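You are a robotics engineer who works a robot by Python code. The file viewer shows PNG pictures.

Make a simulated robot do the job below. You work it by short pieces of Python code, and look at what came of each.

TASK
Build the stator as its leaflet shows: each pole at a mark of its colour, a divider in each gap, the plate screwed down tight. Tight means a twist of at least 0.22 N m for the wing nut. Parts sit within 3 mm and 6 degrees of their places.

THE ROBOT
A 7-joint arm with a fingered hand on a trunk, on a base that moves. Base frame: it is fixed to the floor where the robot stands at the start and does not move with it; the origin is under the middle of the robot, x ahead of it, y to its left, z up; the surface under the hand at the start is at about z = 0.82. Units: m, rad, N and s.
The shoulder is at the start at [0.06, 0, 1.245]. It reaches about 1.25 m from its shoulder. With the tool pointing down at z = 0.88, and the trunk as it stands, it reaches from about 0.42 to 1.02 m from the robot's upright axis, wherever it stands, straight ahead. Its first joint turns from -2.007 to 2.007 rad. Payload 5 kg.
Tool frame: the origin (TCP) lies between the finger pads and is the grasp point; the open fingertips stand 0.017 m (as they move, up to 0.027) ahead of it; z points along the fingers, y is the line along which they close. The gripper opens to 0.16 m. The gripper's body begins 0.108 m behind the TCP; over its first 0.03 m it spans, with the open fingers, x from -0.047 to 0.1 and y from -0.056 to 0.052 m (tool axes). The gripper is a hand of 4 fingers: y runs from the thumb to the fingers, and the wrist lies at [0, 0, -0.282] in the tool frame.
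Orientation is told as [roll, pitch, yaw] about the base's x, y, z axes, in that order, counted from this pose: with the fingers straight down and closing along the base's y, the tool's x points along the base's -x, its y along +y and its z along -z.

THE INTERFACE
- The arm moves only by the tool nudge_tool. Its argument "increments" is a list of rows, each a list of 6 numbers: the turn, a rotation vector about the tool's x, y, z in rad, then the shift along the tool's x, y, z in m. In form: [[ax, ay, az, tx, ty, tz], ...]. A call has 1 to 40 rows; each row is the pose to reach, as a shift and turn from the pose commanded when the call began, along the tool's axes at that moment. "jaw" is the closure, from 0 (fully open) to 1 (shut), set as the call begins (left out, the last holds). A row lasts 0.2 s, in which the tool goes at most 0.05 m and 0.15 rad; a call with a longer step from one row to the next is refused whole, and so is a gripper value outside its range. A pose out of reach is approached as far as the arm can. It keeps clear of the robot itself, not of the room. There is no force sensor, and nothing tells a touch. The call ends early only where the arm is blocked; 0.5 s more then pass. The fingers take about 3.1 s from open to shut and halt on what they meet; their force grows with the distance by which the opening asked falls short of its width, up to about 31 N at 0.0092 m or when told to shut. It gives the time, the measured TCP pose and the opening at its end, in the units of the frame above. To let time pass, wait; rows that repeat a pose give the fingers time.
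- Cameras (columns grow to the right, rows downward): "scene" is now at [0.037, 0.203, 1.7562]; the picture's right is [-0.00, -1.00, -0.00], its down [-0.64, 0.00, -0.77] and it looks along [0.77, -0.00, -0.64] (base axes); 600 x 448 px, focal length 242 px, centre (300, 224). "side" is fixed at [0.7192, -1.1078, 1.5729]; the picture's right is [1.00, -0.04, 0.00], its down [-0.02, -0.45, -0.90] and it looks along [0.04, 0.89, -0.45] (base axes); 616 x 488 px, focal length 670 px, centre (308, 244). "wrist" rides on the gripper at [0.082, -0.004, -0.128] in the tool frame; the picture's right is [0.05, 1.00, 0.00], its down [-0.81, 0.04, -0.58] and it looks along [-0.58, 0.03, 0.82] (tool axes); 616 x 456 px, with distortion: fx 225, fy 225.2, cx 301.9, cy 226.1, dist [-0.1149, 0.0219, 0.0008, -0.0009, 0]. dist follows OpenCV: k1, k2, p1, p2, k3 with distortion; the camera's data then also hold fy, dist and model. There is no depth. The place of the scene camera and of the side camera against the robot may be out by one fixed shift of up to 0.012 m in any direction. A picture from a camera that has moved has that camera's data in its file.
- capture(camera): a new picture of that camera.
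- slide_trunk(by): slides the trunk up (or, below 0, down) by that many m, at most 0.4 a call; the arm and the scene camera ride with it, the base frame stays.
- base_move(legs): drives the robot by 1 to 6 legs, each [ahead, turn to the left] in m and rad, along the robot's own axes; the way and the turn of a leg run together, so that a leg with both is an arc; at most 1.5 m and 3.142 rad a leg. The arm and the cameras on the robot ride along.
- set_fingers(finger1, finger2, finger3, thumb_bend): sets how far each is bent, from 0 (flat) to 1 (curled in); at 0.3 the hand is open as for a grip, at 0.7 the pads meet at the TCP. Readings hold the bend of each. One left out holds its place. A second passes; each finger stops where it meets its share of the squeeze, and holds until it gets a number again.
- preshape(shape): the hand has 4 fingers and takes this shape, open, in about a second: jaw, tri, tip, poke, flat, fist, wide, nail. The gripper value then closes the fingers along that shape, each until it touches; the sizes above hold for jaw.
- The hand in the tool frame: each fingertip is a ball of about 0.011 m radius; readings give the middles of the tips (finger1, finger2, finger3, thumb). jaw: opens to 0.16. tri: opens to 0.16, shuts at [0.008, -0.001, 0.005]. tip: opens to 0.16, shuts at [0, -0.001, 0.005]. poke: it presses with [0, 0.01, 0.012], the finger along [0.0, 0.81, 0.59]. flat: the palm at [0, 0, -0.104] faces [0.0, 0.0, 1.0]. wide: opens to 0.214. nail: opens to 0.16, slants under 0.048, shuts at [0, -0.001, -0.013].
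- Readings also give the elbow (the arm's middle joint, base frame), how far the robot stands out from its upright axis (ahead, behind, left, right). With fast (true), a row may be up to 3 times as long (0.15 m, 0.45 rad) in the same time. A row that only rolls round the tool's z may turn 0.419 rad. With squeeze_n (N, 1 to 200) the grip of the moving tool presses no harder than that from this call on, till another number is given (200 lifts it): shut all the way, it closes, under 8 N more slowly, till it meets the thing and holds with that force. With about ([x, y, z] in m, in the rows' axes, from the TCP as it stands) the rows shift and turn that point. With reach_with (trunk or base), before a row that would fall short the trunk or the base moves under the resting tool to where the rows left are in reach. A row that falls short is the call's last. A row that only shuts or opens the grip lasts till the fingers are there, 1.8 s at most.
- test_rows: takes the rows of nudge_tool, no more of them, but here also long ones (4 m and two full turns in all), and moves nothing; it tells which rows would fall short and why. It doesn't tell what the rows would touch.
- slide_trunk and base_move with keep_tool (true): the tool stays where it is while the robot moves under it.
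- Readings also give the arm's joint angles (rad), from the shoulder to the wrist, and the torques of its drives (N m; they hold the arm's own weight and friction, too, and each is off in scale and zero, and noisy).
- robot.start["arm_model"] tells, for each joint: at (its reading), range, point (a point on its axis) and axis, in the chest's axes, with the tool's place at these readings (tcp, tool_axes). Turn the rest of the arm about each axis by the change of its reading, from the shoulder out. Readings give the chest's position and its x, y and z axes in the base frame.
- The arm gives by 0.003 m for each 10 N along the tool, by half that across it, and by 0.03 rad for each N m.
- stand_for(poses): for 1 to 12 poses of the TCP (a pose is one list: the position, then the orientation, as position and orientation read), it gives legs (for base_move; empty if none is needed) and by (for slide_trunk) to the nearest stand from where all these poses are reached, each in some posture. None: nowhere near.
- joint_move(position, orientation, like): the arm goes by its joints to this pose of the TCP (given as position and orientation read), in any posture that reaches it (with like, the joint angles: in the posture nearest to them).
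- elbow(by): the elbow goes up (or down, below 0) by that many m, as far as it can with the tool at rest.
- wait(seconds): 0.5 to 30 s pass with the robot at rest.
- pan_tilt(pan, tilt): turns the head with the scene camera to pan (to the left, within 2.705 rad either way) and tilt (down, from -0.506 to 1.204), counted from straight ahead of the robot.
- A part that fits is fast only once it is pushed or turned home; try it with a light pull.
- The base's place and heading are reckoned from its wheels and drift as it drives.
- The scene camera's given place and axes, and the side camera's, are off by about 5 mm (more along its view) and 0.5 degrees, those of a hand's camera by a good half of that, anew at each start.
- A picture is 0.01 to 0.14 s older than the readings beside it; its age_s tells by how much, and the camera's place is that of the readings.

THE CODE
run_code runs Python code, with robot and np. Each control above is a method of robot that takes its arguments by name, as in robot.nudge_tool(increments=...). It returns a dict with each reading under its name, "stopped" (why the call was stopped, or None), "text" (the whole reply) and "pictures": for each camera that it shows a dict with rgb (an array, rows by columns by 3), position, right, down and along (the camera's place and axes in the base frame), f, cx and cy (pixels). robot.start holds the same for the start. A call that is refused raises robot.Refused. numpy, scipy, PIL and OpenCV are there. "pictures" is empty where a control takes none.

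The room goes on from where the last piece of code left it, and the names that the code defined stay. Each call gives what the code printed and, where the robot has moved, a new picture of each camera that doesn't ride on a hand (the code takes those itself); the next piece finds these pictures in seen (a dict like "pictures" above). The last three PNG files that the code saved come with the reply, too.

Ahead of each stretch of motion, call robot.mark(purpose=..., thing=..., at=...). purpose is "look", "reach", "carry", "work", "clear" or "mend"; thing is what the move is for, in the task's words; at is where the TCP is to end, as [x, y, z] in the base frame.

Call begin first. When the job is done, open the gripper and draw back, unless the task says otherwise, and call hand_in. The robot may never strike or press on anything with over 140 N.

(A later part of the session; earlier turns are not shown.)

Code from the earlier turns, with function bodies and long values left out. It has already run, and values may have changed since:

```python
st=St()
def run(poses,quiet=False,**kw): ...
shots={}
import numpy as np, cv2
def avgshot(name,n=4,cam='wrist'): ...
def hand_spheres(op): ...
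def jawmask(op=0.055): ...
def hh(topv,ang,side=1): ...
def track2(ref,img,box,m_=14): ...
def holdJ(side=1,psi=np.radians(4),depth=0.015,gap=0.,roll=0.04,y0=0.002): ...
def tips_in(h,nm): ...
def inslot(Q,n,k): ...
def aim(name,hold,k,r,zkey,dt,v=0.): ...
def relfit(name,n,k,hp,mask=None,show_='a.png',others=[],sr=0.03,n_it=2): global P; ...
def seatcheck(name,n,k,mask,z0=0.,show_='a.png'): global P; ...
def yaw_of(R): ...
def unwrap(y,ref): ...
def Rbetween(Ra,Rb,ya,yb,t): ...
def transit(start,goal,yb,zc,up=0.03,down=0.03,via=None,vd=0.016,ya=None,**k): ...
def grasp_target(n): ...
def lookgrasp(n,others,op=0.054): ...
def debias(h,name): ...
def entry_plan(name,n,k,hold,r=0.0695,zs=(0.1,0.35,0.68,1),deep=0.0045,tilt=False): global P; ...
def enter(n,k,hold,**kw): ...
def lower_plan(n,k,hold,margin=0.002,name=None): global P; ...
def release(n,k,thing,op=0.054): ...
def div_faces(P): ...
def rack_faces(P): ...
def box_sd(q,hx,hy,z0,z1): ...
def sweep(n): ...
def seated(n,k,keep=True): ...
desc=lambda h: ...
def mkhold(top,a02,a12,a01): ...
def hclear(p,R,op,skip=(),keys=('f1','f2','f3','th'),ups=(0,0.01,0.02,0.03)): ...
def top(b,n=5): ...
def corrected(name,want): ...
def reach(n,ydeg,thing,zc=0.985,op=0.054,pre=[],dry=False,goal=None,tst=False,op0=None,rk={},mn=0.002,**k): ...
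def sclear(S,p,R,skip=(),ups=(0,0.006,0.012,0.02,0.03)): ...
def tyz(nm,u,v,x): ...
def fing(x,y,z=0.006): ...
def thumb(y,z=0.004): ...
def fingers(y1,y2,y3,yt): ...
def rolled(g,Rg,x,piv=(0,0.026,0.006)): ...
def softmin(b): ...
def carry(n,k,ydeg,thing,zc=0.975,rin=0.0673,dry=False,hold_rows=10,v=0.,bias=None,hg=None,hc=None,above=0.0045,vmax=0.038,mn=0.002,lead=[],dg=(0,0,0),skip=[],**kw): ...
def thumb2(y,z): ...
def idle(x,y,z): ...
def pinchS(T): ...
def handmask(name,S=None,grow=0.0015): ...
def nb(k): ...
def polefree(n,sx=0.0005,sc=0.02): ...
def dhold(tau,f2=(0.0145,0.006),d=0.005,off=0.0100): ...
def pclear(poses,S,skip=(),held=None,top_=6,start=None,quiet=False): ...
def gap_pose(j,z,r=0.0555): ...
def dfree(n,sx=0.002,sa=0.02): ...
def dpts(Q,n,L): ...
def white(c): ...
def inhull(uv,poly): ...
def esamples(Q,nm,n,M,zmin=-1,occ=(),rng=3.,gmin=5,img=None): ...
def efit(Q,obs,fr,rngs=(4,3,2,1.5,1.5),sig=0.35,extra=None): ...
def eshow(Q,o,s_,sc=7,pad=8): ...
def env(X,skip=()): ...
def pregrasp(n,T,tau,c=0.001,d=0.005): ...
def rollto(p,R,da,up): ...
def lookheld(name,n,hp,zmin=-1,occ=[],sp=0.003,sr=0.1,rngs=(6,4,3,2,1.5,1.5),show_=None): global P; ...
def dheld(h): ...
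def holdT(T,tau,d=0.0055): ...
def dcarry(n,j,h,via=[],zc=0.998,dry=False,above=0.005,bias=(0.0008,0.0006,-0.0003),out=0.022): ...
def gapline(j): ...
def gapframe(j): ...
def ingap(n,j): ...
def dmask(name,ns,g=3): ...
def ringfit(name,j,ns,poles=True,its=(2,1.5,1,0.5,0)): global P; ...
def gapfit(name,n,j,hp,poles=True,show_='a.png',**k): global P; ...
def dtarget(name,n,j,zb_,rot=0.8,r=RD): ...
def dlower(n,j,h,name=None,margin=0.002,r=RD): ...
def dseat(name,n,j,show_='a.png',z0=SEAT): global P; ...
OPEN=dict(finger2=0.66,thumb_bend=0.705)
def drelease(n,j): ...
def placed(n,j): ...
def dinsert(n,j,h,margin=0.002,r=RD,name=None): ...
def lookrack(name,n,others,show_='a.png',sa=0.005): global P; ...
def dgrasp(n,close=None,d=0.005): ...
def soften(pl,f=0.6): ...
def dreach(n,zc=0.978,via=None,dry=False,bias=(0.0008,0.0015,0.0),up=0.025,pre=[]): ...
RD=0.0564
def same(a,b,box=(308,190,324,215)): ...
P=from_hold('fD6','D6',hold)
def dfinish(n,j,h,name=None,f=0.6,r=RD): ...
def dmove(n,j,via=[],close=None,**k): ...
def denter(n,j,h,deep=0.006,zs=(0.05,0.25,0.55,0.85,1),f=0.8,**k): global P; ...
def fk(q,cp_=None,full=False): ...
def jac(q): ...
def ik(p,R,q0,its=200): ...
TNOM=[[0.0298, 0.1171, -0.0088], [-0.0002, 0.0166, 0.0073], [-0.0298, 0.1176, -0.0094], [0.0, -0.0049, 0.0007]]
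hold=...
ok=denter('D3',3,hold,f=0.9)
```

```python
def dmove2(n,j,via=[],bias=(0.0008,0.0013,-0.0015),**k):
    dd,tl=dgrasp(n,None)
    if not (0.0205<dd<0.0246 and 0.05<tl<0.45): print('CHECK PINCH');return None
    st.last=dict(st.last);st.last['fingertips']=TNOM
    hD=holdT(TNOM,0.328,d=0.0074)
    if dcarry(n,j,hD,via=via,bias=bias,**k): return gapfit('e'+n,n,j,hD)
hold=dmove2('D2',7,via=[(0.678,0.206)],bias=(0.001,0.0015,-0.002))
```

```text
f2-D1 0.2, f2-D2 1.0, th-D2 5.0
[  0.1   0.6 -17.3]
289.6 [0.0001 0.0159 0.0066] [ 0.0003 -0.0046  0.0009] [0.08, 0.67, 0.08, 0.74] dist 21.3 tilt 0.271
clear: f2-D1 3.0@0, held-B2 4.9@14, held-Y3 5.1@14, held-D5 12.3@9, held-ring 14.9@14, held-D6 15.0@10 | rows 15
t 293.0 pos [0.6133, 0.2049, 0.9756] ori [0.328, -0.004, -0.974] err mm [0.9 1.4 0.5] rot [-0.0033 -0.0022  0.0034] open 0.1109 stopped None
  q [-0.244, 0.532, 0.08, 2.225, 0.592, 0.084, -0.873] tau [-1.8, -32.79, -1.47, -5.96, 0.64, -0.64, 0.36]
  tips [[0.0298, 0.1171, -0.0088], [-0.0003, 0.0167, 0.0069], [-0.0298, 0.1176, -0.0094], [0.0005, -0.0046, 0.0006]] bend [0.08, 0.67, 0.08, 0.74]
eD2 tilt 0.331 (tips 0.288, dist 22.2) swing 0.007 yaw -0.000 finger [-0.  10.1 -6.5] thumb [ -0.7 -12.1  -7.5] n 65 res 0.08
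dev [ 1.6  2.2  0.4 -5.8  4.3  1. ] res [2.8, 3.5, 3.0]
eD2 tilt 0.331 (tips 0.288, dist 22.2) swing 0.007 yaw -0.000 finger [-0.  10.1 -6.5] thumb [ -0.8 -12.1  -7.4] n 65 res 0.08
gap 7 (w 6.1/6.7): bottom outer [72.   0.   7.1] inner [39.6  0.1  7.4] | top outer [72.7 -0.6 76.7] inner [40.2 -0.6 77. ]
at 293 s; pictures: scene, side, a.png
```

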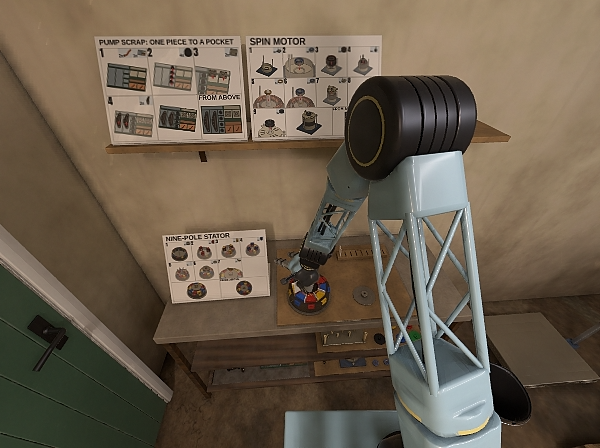

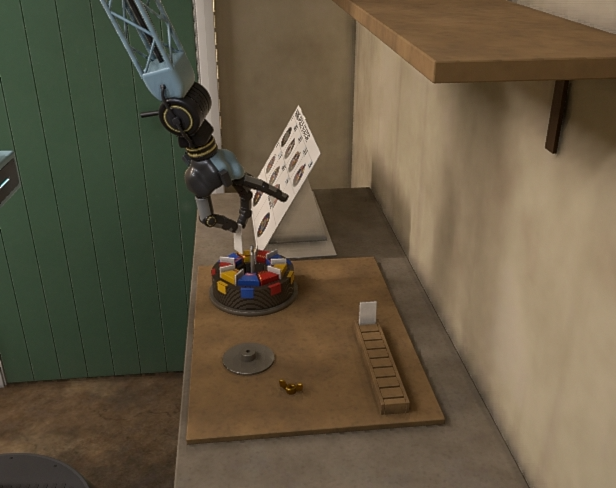

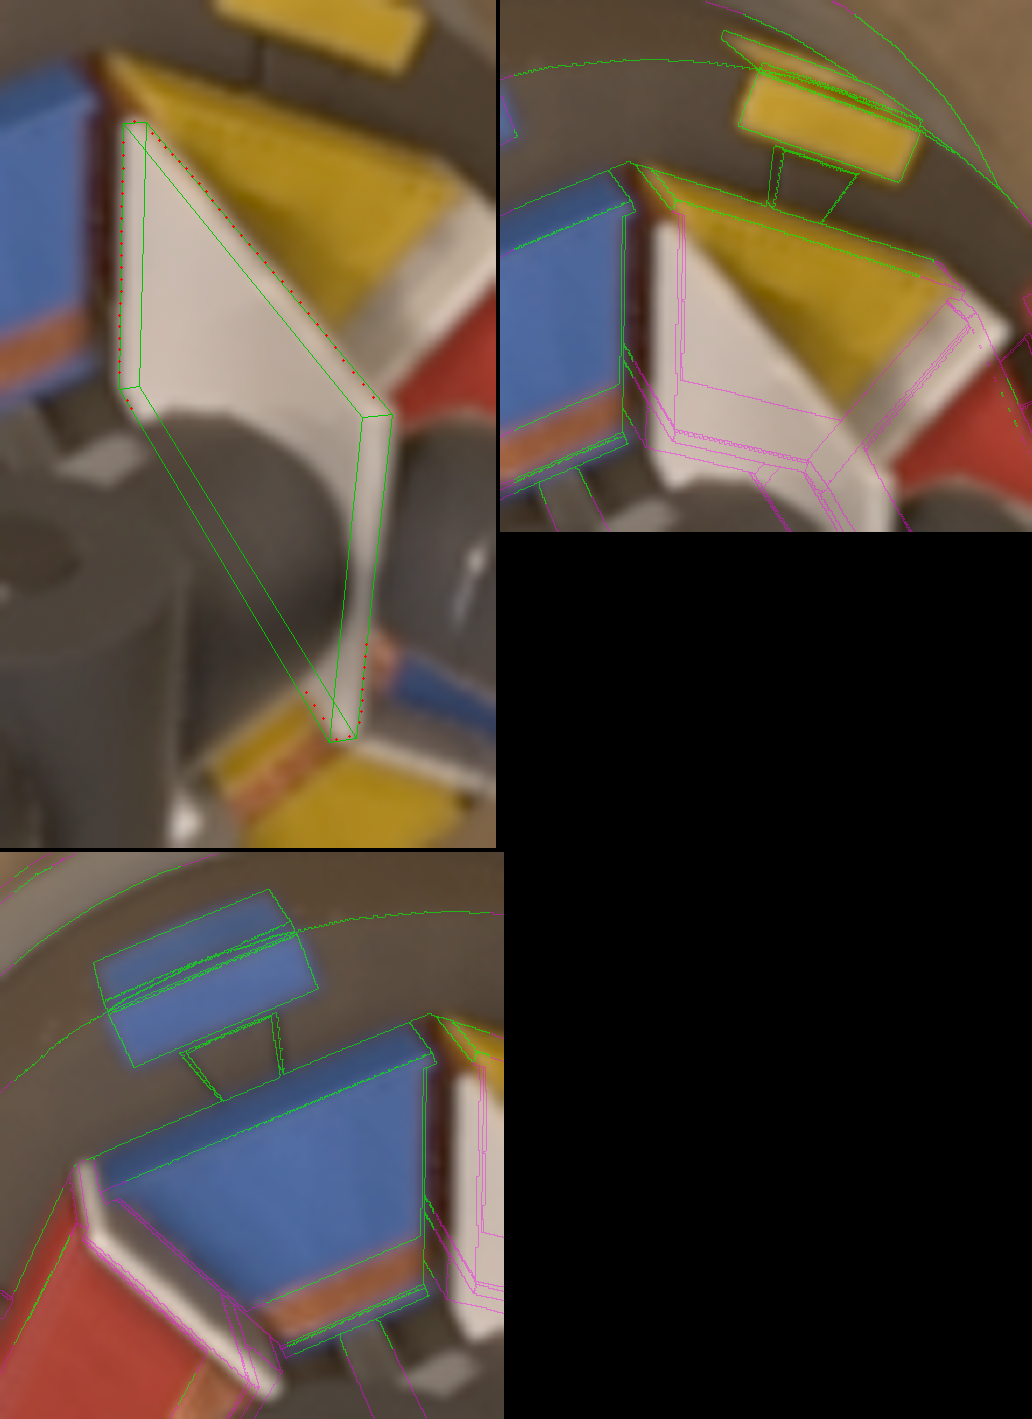

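```python
ok=denter('D2',7,hold,f=0.7);print(ok,st.last['joint angles'])
import inspect
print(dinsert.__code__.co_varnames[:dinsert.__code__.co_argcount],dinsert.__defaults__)
```

```text
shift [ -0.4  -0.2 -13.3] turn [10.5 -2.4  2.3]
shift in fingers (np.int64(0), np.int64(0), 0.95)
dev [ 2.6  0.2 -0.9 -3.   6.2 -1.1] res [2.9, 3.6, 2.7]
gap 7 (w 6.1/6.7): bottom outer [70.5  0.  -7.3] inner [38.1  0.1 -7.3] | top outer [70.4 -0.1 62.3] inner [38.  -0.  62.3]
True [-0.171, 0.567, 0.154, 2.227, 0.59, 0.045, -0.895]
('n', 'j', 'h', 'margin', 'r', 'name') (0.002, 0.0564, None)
at 294 s; pictures: scene, side, a.png
```

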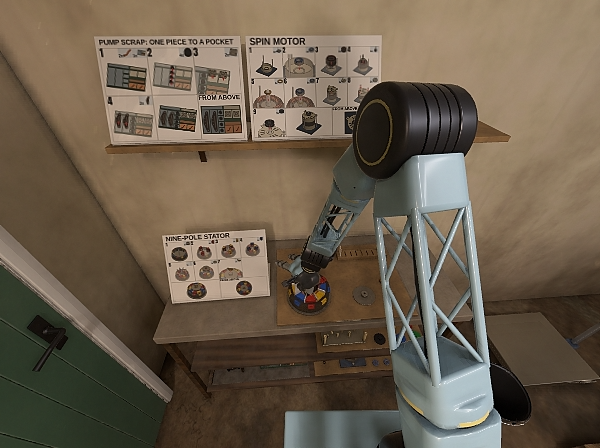

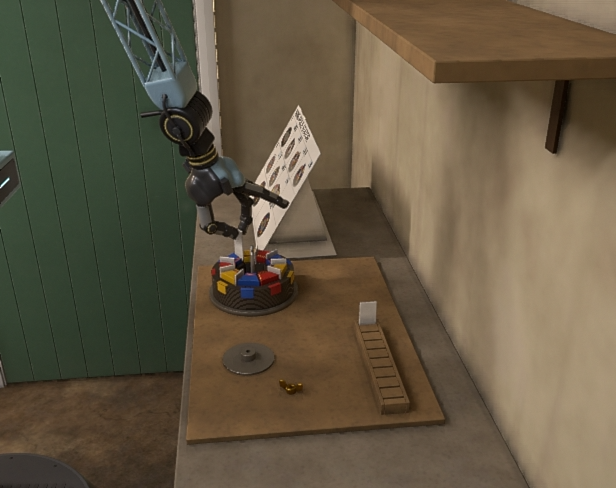

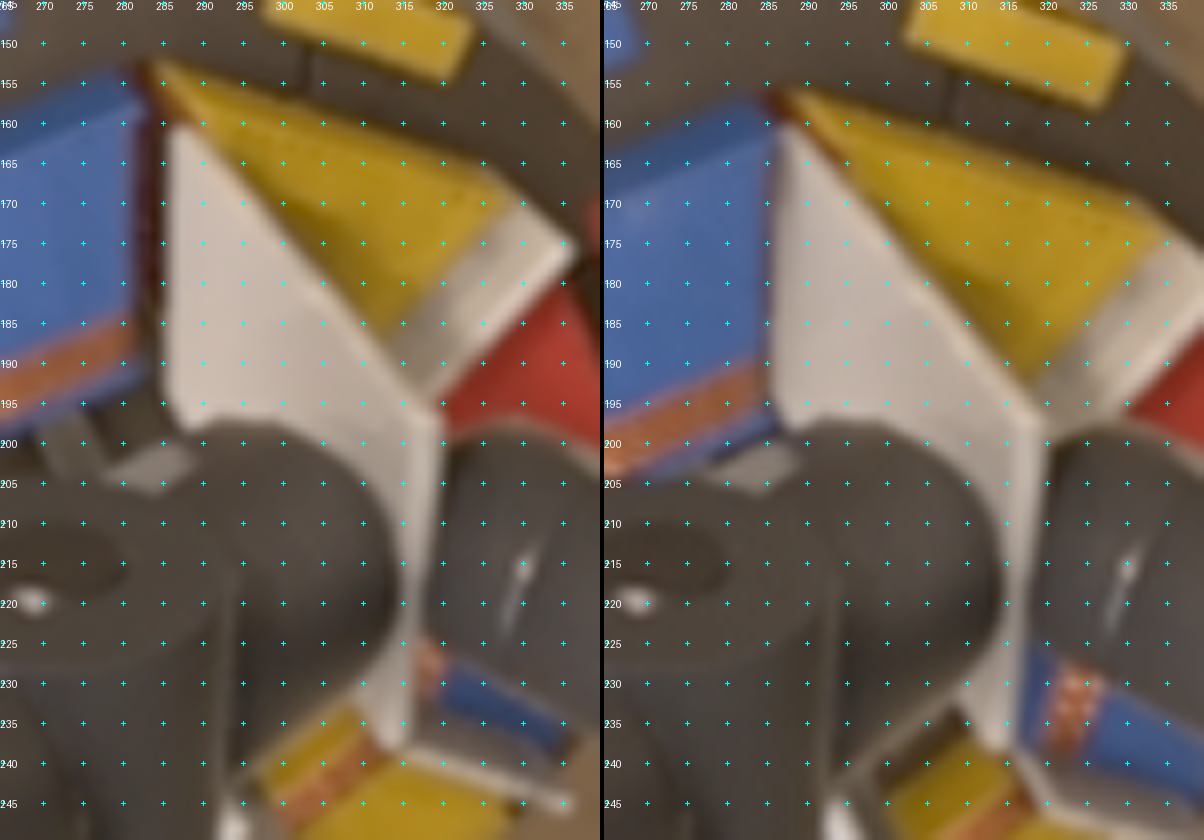

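```python
pl=dinsert('D2',7,hold,name='fD2')
for p,R in soften(pl,1.0): print(np.round((p-st.p)*1e3,1))
print({k:round(v,4) for k,v in P.items() if '.' not in k})
```

```text
down [ -1.2   1.7 -40.9] turn [-0. -2.  2.] left 10.4 th-B2 2.6, f2-Y3 5.5, th-D4 7.3
[-1.2  1.7 -4.9]
[ -1.2   1.7 -15.5]
[ -1.2   1.7 -28.6]
[ -1.2   1.7 -37.6]
[ -1.2   1.7 -40.9]
{'zb': np.float64(0.8355)}
at 294 s; pictures: none, as the robot has not moved
```

```python
def dfinish2(n,j,h,name=None,f=0.9,r=RD):
    pl=soften(dinsert(n,j,h,name=name,r=r),f);p0=pl[0][0].copy();p0[2]=st.p[2]-0.0012
    run([(p0,pl[0][1])]+pl,quiet=True);avgshot('l'+n,4);s=same('e'+n,'l'+n);print('shift in fingers',s)
    if max(abs(s[0]),abs(s[1]))>2: print('CHECK');return None
    robot.mark(purpose='clear',thing='divider',at=[float(a) for a in st.p+[0,0,0.014]])
    r=robot.set_fingers(**OPEN);st.last=r
    run([(st.p+[0,0,z],st.R) for z in (0.002,0.008,0.014)],quiet=True);print(st.last['time_s'],st.last['fingertips'][1::2]);avgshot('s'+n,6);return dseat('s'+n,n,j)
X=dfinish2('D2',7,hold,name='fD2',f=0.9);print(st.last['joint angles'])
```

```text
down [ -1.2   1.7 -40.9] turn [-0. -2.  2.] left 10.4 th-B2 2.6, f2-Y3 5.5, th-D4 7.3
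shift in fingers (np.int64(0), np.int64(0), 0.96)
298.2 [[0.0002, 0.0168, 0.0071], [0.0, -0.0145, 0.0055]]
dev [ 0.6 -1.5 -1.2 -2.   4.6 -2. ] res [2.4, 2.9, 2.0]
gap 7 (w 6.1/6.7): bottom outer [ 72.7   0.3 -59.9] inner [ 40.3  -0.2 -59.9] | top outer [72.7 -0.2  9.7] inner [40.3 -0.7  9.7]
sd z 1.45 n 29
[-0.119, 0.625, 0.215, 2.232, 0.569, -0.028, -0.895]
at 298 s; pictures: scene, side, a.png
```

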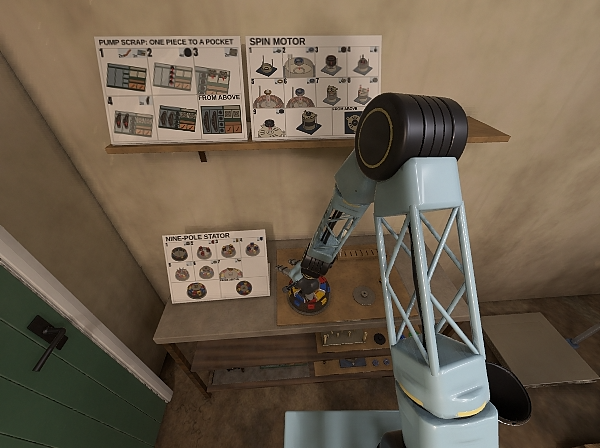

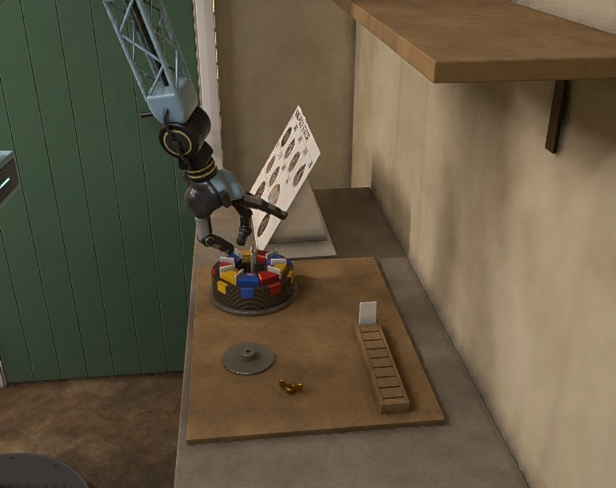

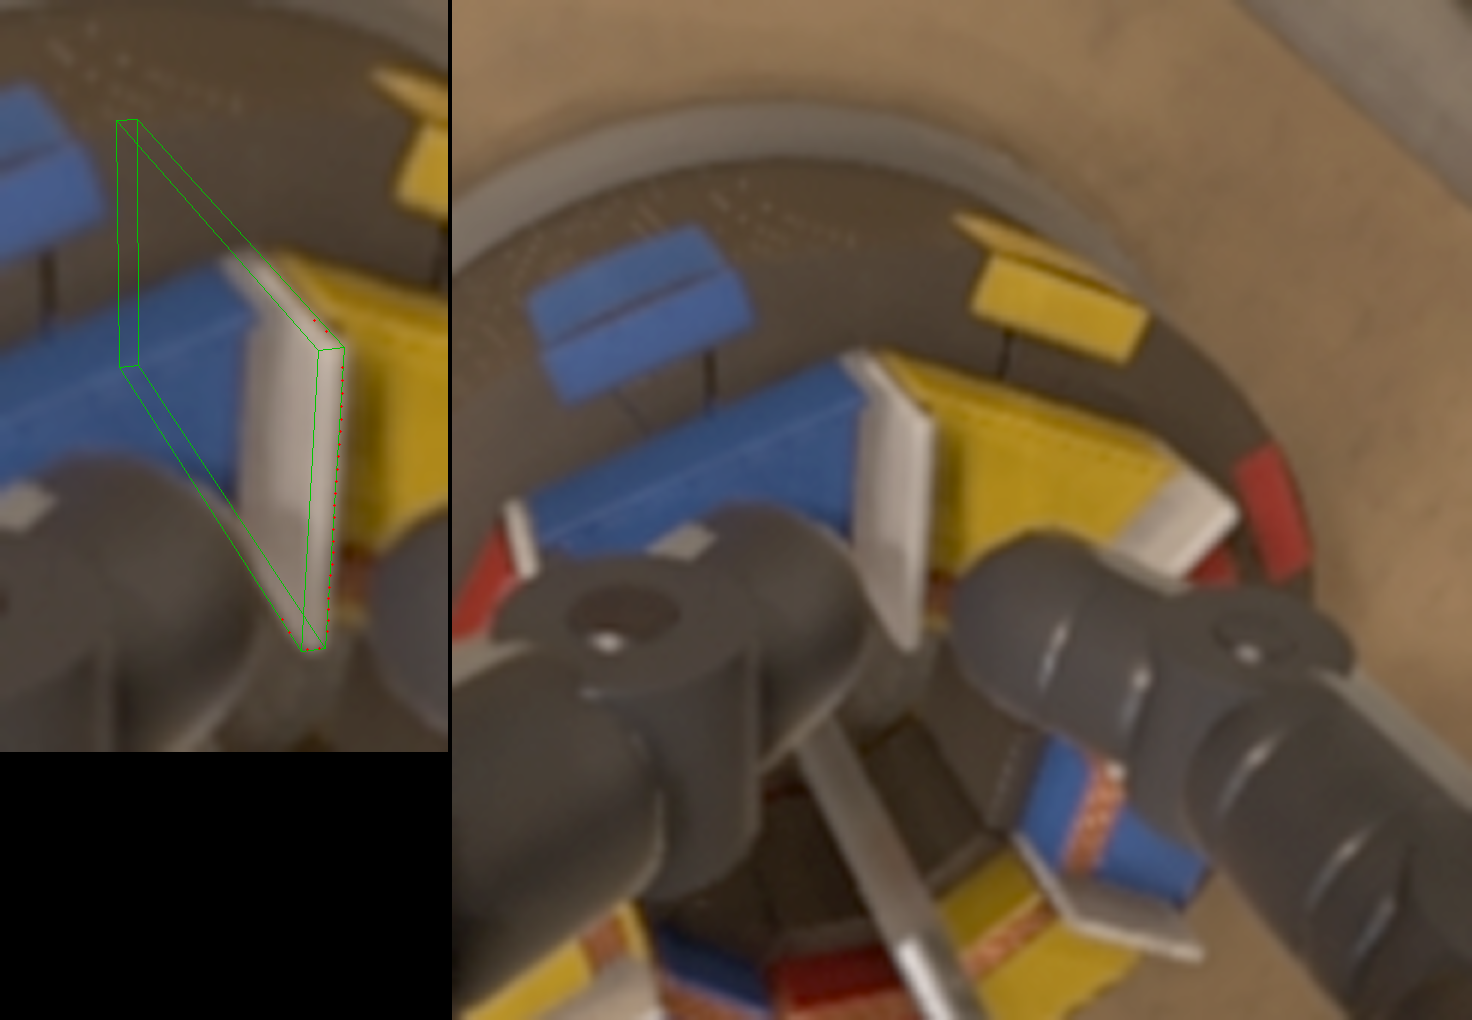

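```python
placed('D2',7)
dreach('D1',up=0.035,zc=0.985,dry=True)
dreach('D1',up=0.02,zc=0.978,via=[(0.68,0.2)],dry=True)
```

```text
clear: f2-D1 5.4@12, th-D1 7.3@12, th-stud 12.3@2, th-D2 19.7@0, th-D4 19.9@0, f2-D2 24.5@0 | rows 13
clear: f2-D1 5.4@12, th-D1 7.3@12, th-stud 14.8@2, th-D2 19.2@0, th-D4 19.3@0, th-B2 24.2@0 | rows 13
at 298 s; pictures: none, as the robot has not moved
```

```python
print(dreach('D1',up=0.02,zc=0.98,via=[(0.68,0.2)]))
print(st.last['joint angles'])
```

```text
clear: f2-D1 5.4@12, th-D1 7.3@12, th-stud 16.2@2, th-D2 19.4@0, th-D4 19.4@0, f2-D2 24.4@0 | rows 13
[[0.0001, 0.0187, 0.0071], [0.0002, -0.0132, 0.0044]]
dev [ 1.8  1.  -0.1  3.4  1.9  0.5] lean [-28] [('D1', 45, 0.07)]
True
[0.269, 1.077, 0.274, 1.223, 0.096, 0.929, -1.836]
at 301 s; pictures: scene, side, a.png
```

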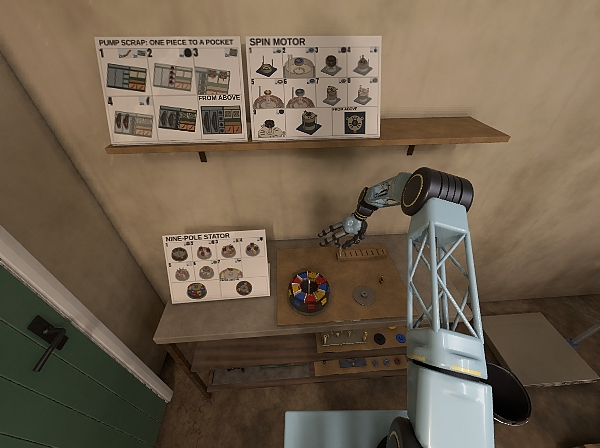

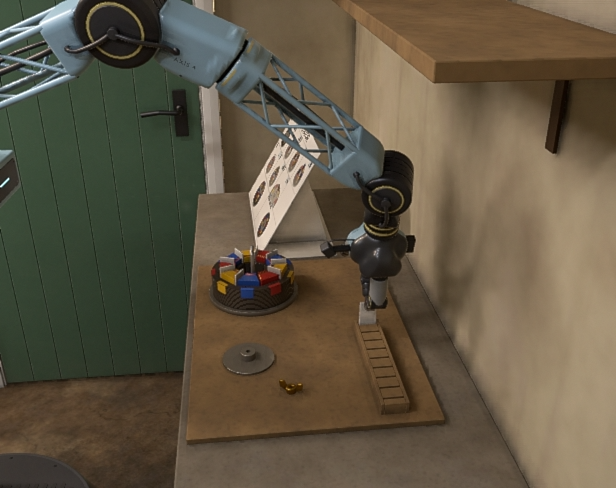

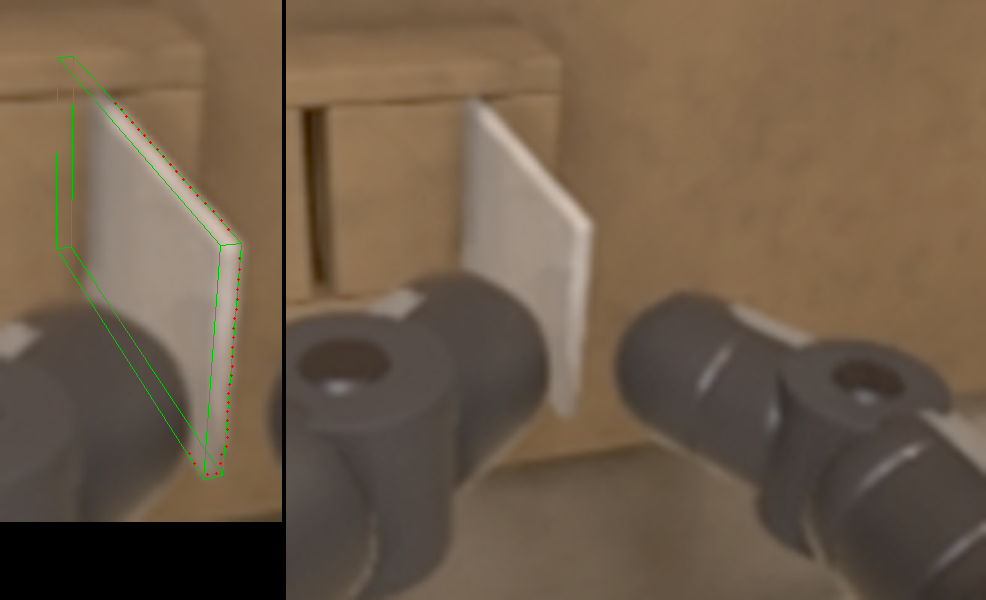

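```python
hold=dmove2('D1',2,via=[],bias=(0.0012,0.0015,-0.001))
```

```text
f2-D1 1.0, th-D1 5.0, th-rack 25.7
[ -1.    0.5 -16.9]
303.7 [0.0002 0.017  0.0067] [-0.0001 -0.0047  0.0001] [0.08, 0.67, 0.08, 0.74] dist 22.7 tilt 0.295
clear: held-B1 4.5@16, held-R3 4.6@16, held-ring 14.9@16, held-D3 23.1@15, held-D8 25.0@16, held-Y2 28.1@16 | rows 17
t 307.5 pos [0.6562, 0.1053, 0.9739] ori [0.328, 0.003, -1.323] err mm [-0.1  0.7 -0.2] rot [0.0029 0.0007 0.0035] open 0.1108 stopped None
  q [-0.192, 0.552, -0.037, 2.194, 0.614, 0.086, -0.689] tau [-1.0, -32.65, -2.54, -6.57, 0.41, -0.81, 0.36]
  tips [[0.0298, 0.1171, -0.0088], [0.0002, 0.017, 0.0067], [-0.0298, 0.1176, -0.0094], [-0.0002, -0.0037, 0.0004]] bend [0.08, 0.67, 0.08, 0.74]
eD1 tilt 0.317 (tips 0.295, dist 21.6) swing 0.031 yaw -0.005 finger [-1.4 10.9 -7.2] thumb [ -0.7 -10.8  -7.7] n 64 res 0.12
dev [ 1.2  0.3 -1.1  1.8  4.4  2.6] res [3.1, 2.4, 2.4]
eD1 tilt 0.317 (tips 0.295, dist 21.6) swing 0.031 yaw -0.005 finger [-1.4 10.9 -7.2] thumb [ -0.7 -10.8  -7.7] n 64 res 0.12
gap 2 (w 3.6/3.2): bottom outer [76.6 -0.1  6.1] inner [44.2 -0.   5.2] | top outer [74.6 -0.6 75.7] inner [42.2 -0.5 74.8]
at 308 s; pictures: scene, side, a.png
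```

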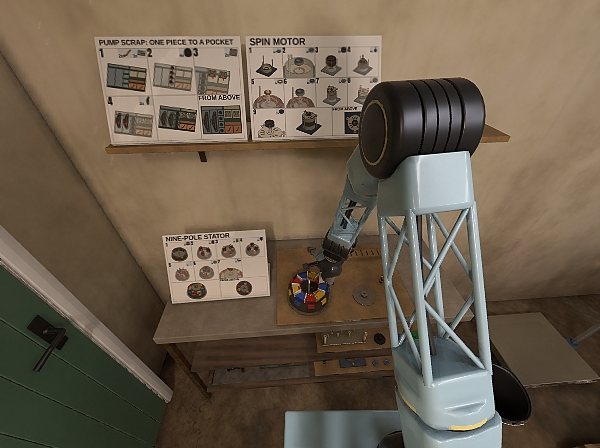

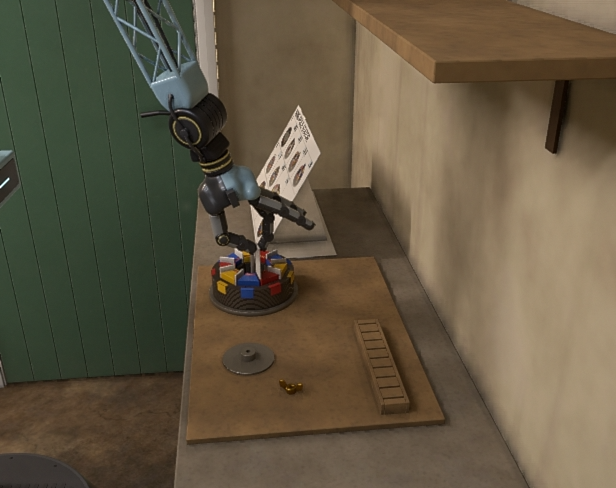

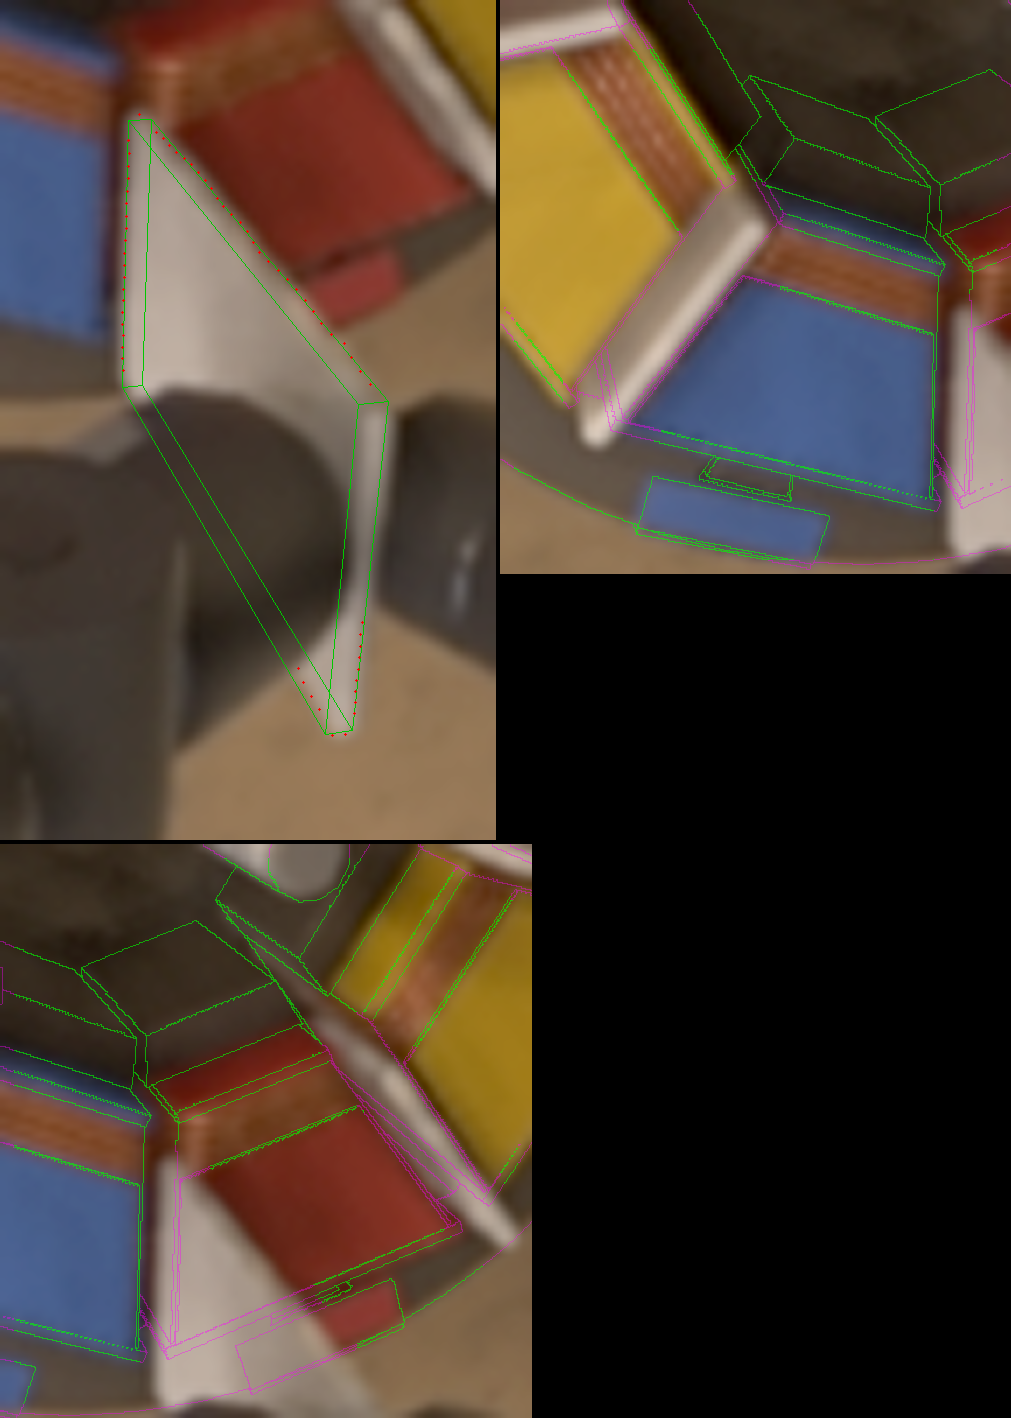

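```python
p,R,z0,rv=dtarget('eD1','D1',2,0.0015);d=p-st.p;print(np.round(d*1e3,1),np.round(rv*1e3,1))
run([(np.r_[st.p[:2]+d[:2]*0.9,st.p[2]+d[2]*z],R) for z in (0.4,1)],quiet=True)
shots['e0D1']=shots['eD1'];avgshot('eD1',8);print(same('e0D1','eD1'))
hold=gapfit('eD1','D1',2,hold);print(st.last['joint angles'])
```

```text
[-0.2  2.6 -4.1] [20.5 10.7  2.2]
(np.int64(0), np.int64(1), 0.97)
eD1 tilt 0.314 (tips 0.295, dist 21.6) swing 0.027 yaw -0.003 finger [-1.5 10.9 -7.2] thumb [ -0.9 -10.8  -7.7] n 64 res 0.1
dev [ 1.5 -0.1 -2.  -0.1  5.5  1.7] res [2.9, 2.1, 2.0]
eD1 tilt 0.314 (tips 0.295, dist 21.6) swing 0.027 yaw -0.003 finger [-1.5 10.9 -7.2] thumb [ -0.9 -10.8  -7.7] n 64 res 0.1
gap 2 (w 3.8/3.4): bottom outer [73.2  0.4  0.7] inner [40.8  0.5  0.6] | top outer [73.   0.2 70.3] inner [40.6  0.3 70.2]
[-0.155, 0.562, 0.0, 2.189, 0.618, 0.087, -0.7]
at 308 s; pictures: scene, side, a.png
```

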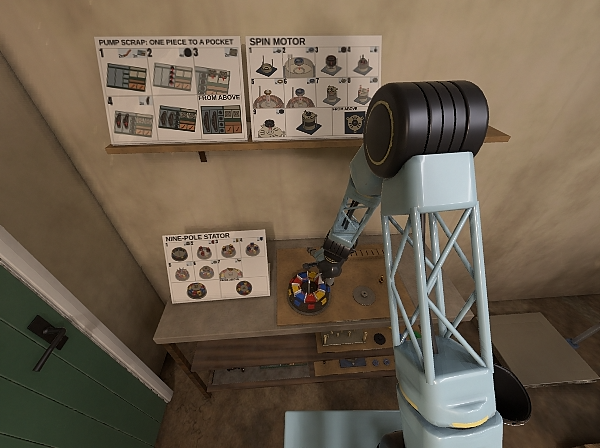

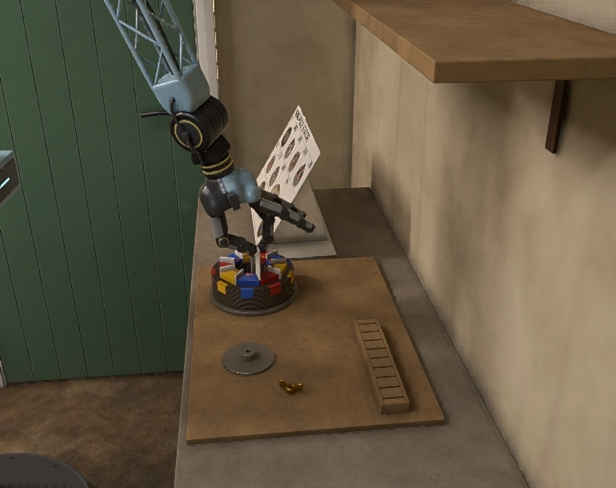

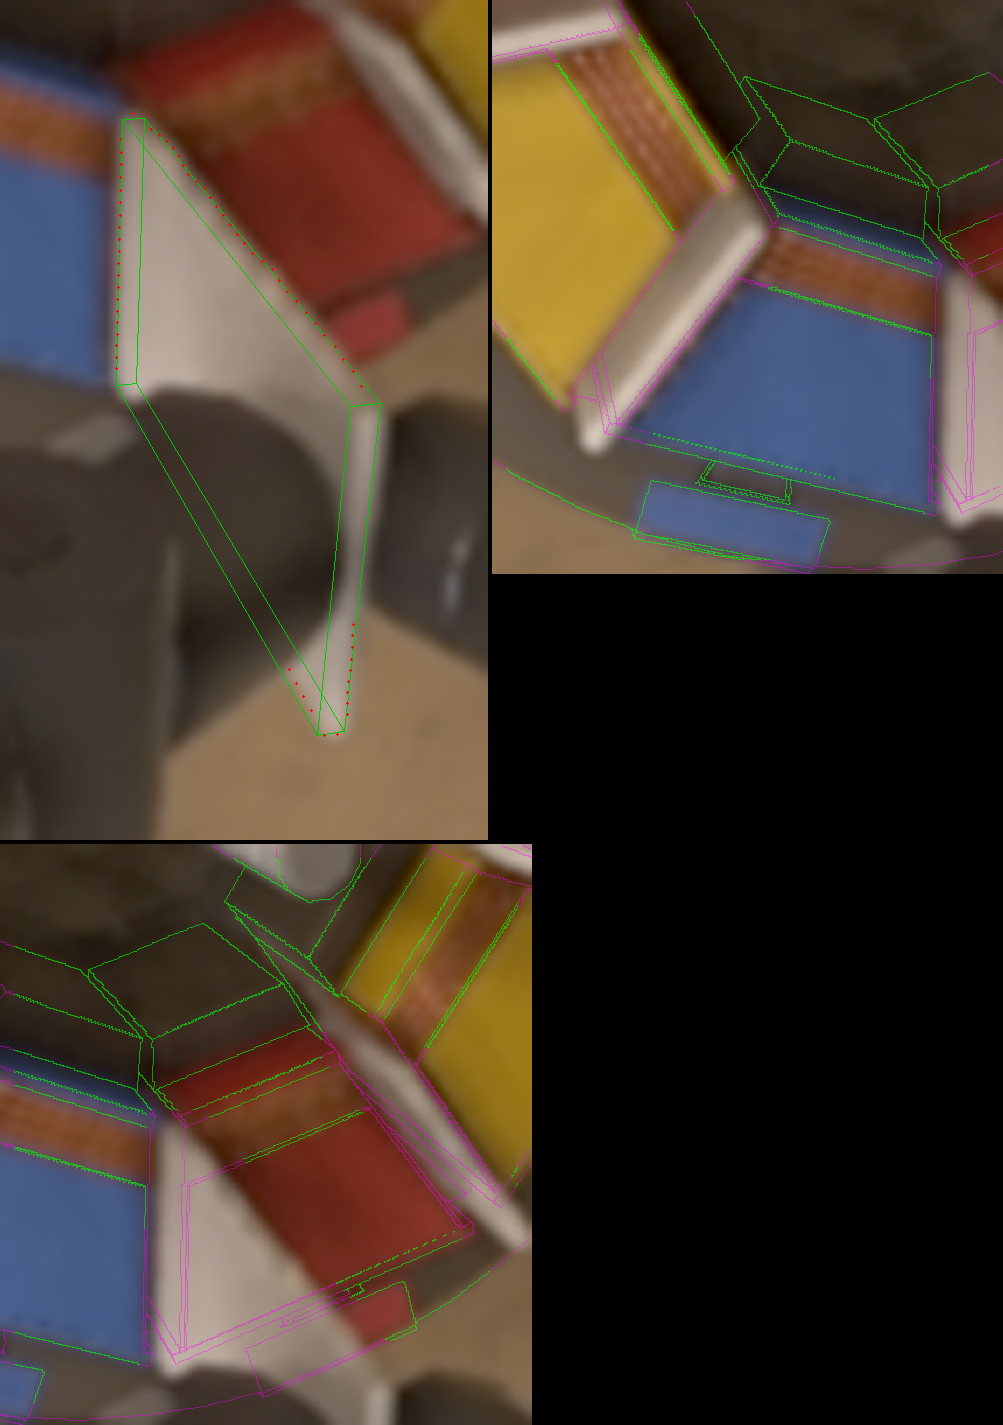

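```python
ok=denter('D1',2,hold,f=0.8,zs=(0.1,0.3,0.65,1));print(ok,st.last['joint angles'])
```

```text
shift [-0.4  0.4 -6.6] turn [1.7 2.7 3.3]
shift in fingers (np.int64(0), np.int64(0), 0.98)
dev [ 1.   0.  -1.1  0.4  0.4 -1.5] res [2.9, 2.1, 2.0]
gap 2 (w 3.8/3.4): bottom outer [72.5 -0.1 -5.1] inner [40.1  0.1 -5.1] | top outer [72.5 -0.5 64.5] inner [40.  -0.3 64.5]
True [-0.141, 0.572, 0.016, 2.19, 0.618, 0.073, -0.703]
at 310 s; pictures: scene, side, a.png
```

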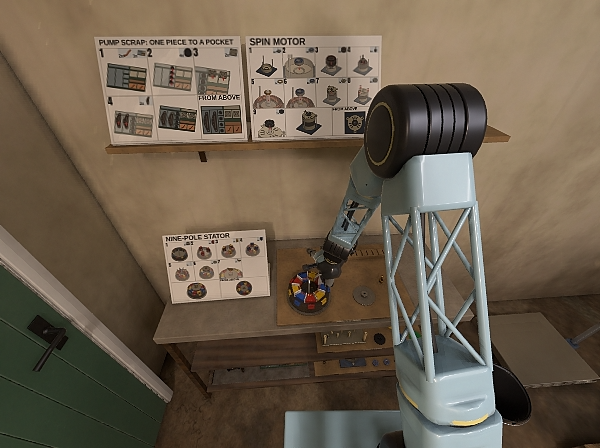

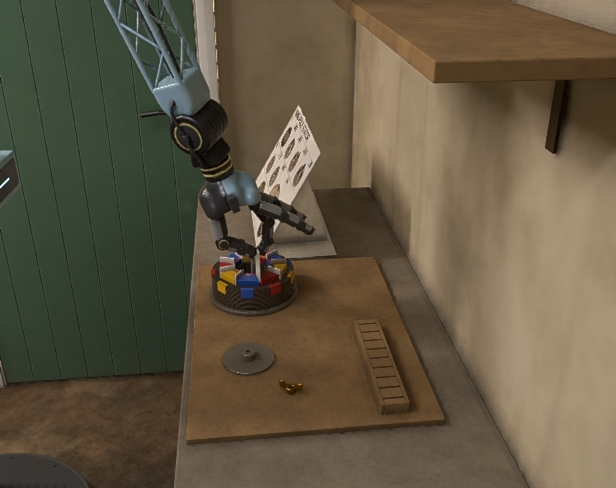

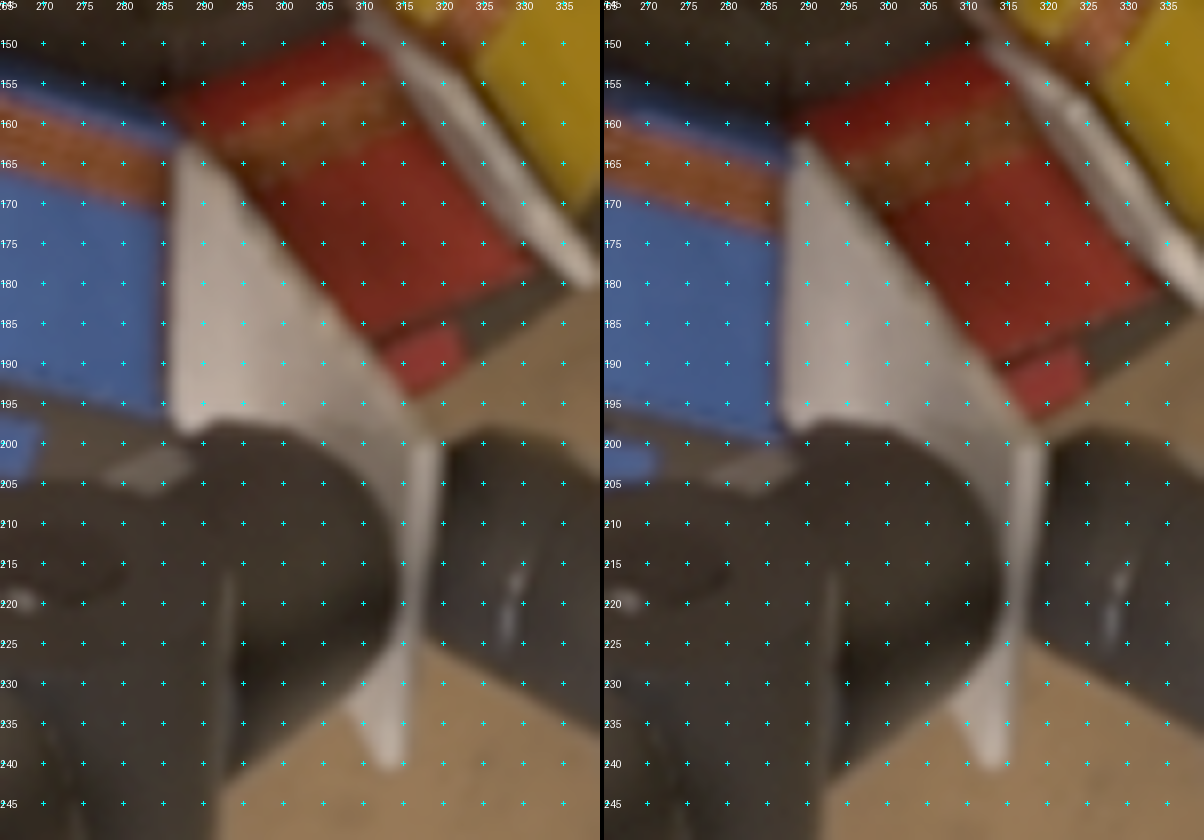

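```python
X=dfinish('D1',2,hold,name='fD1',f=0.6);print(st.last['joint angles'])
```

```text
down [  0.3  -0.1 -42.8] turn [-0.  5.  3.] left 10.6 th-B1 2.6, f2-R3 5.0, th-D8 7.0
shift in fingers (np.int64(1), np.int64(1), 0.87)
312.9 [[0.0004, 0.0177, 0.007], [0.0006, -0.0136, 0.0039]]
dev [ 0.8 -0.6 -0.7  0.4  5.5 -4.6] res [2.7, 1.8, 2.0]
gap 2 (w 3.8/3.4): bottom outer [ 73.1  -0.4 -60.1] inner [ 40.7   0.3 -60. ] | top outer [73.3 -0.1  9.5] inner [40.9  0.7  9.6]
sd z 1.58 n 27
[-0.094, 0.63, 0.068, 2.18, 0.607, 0.026, -0.707]
at 313 s; pictures: scene, side, a.png
```

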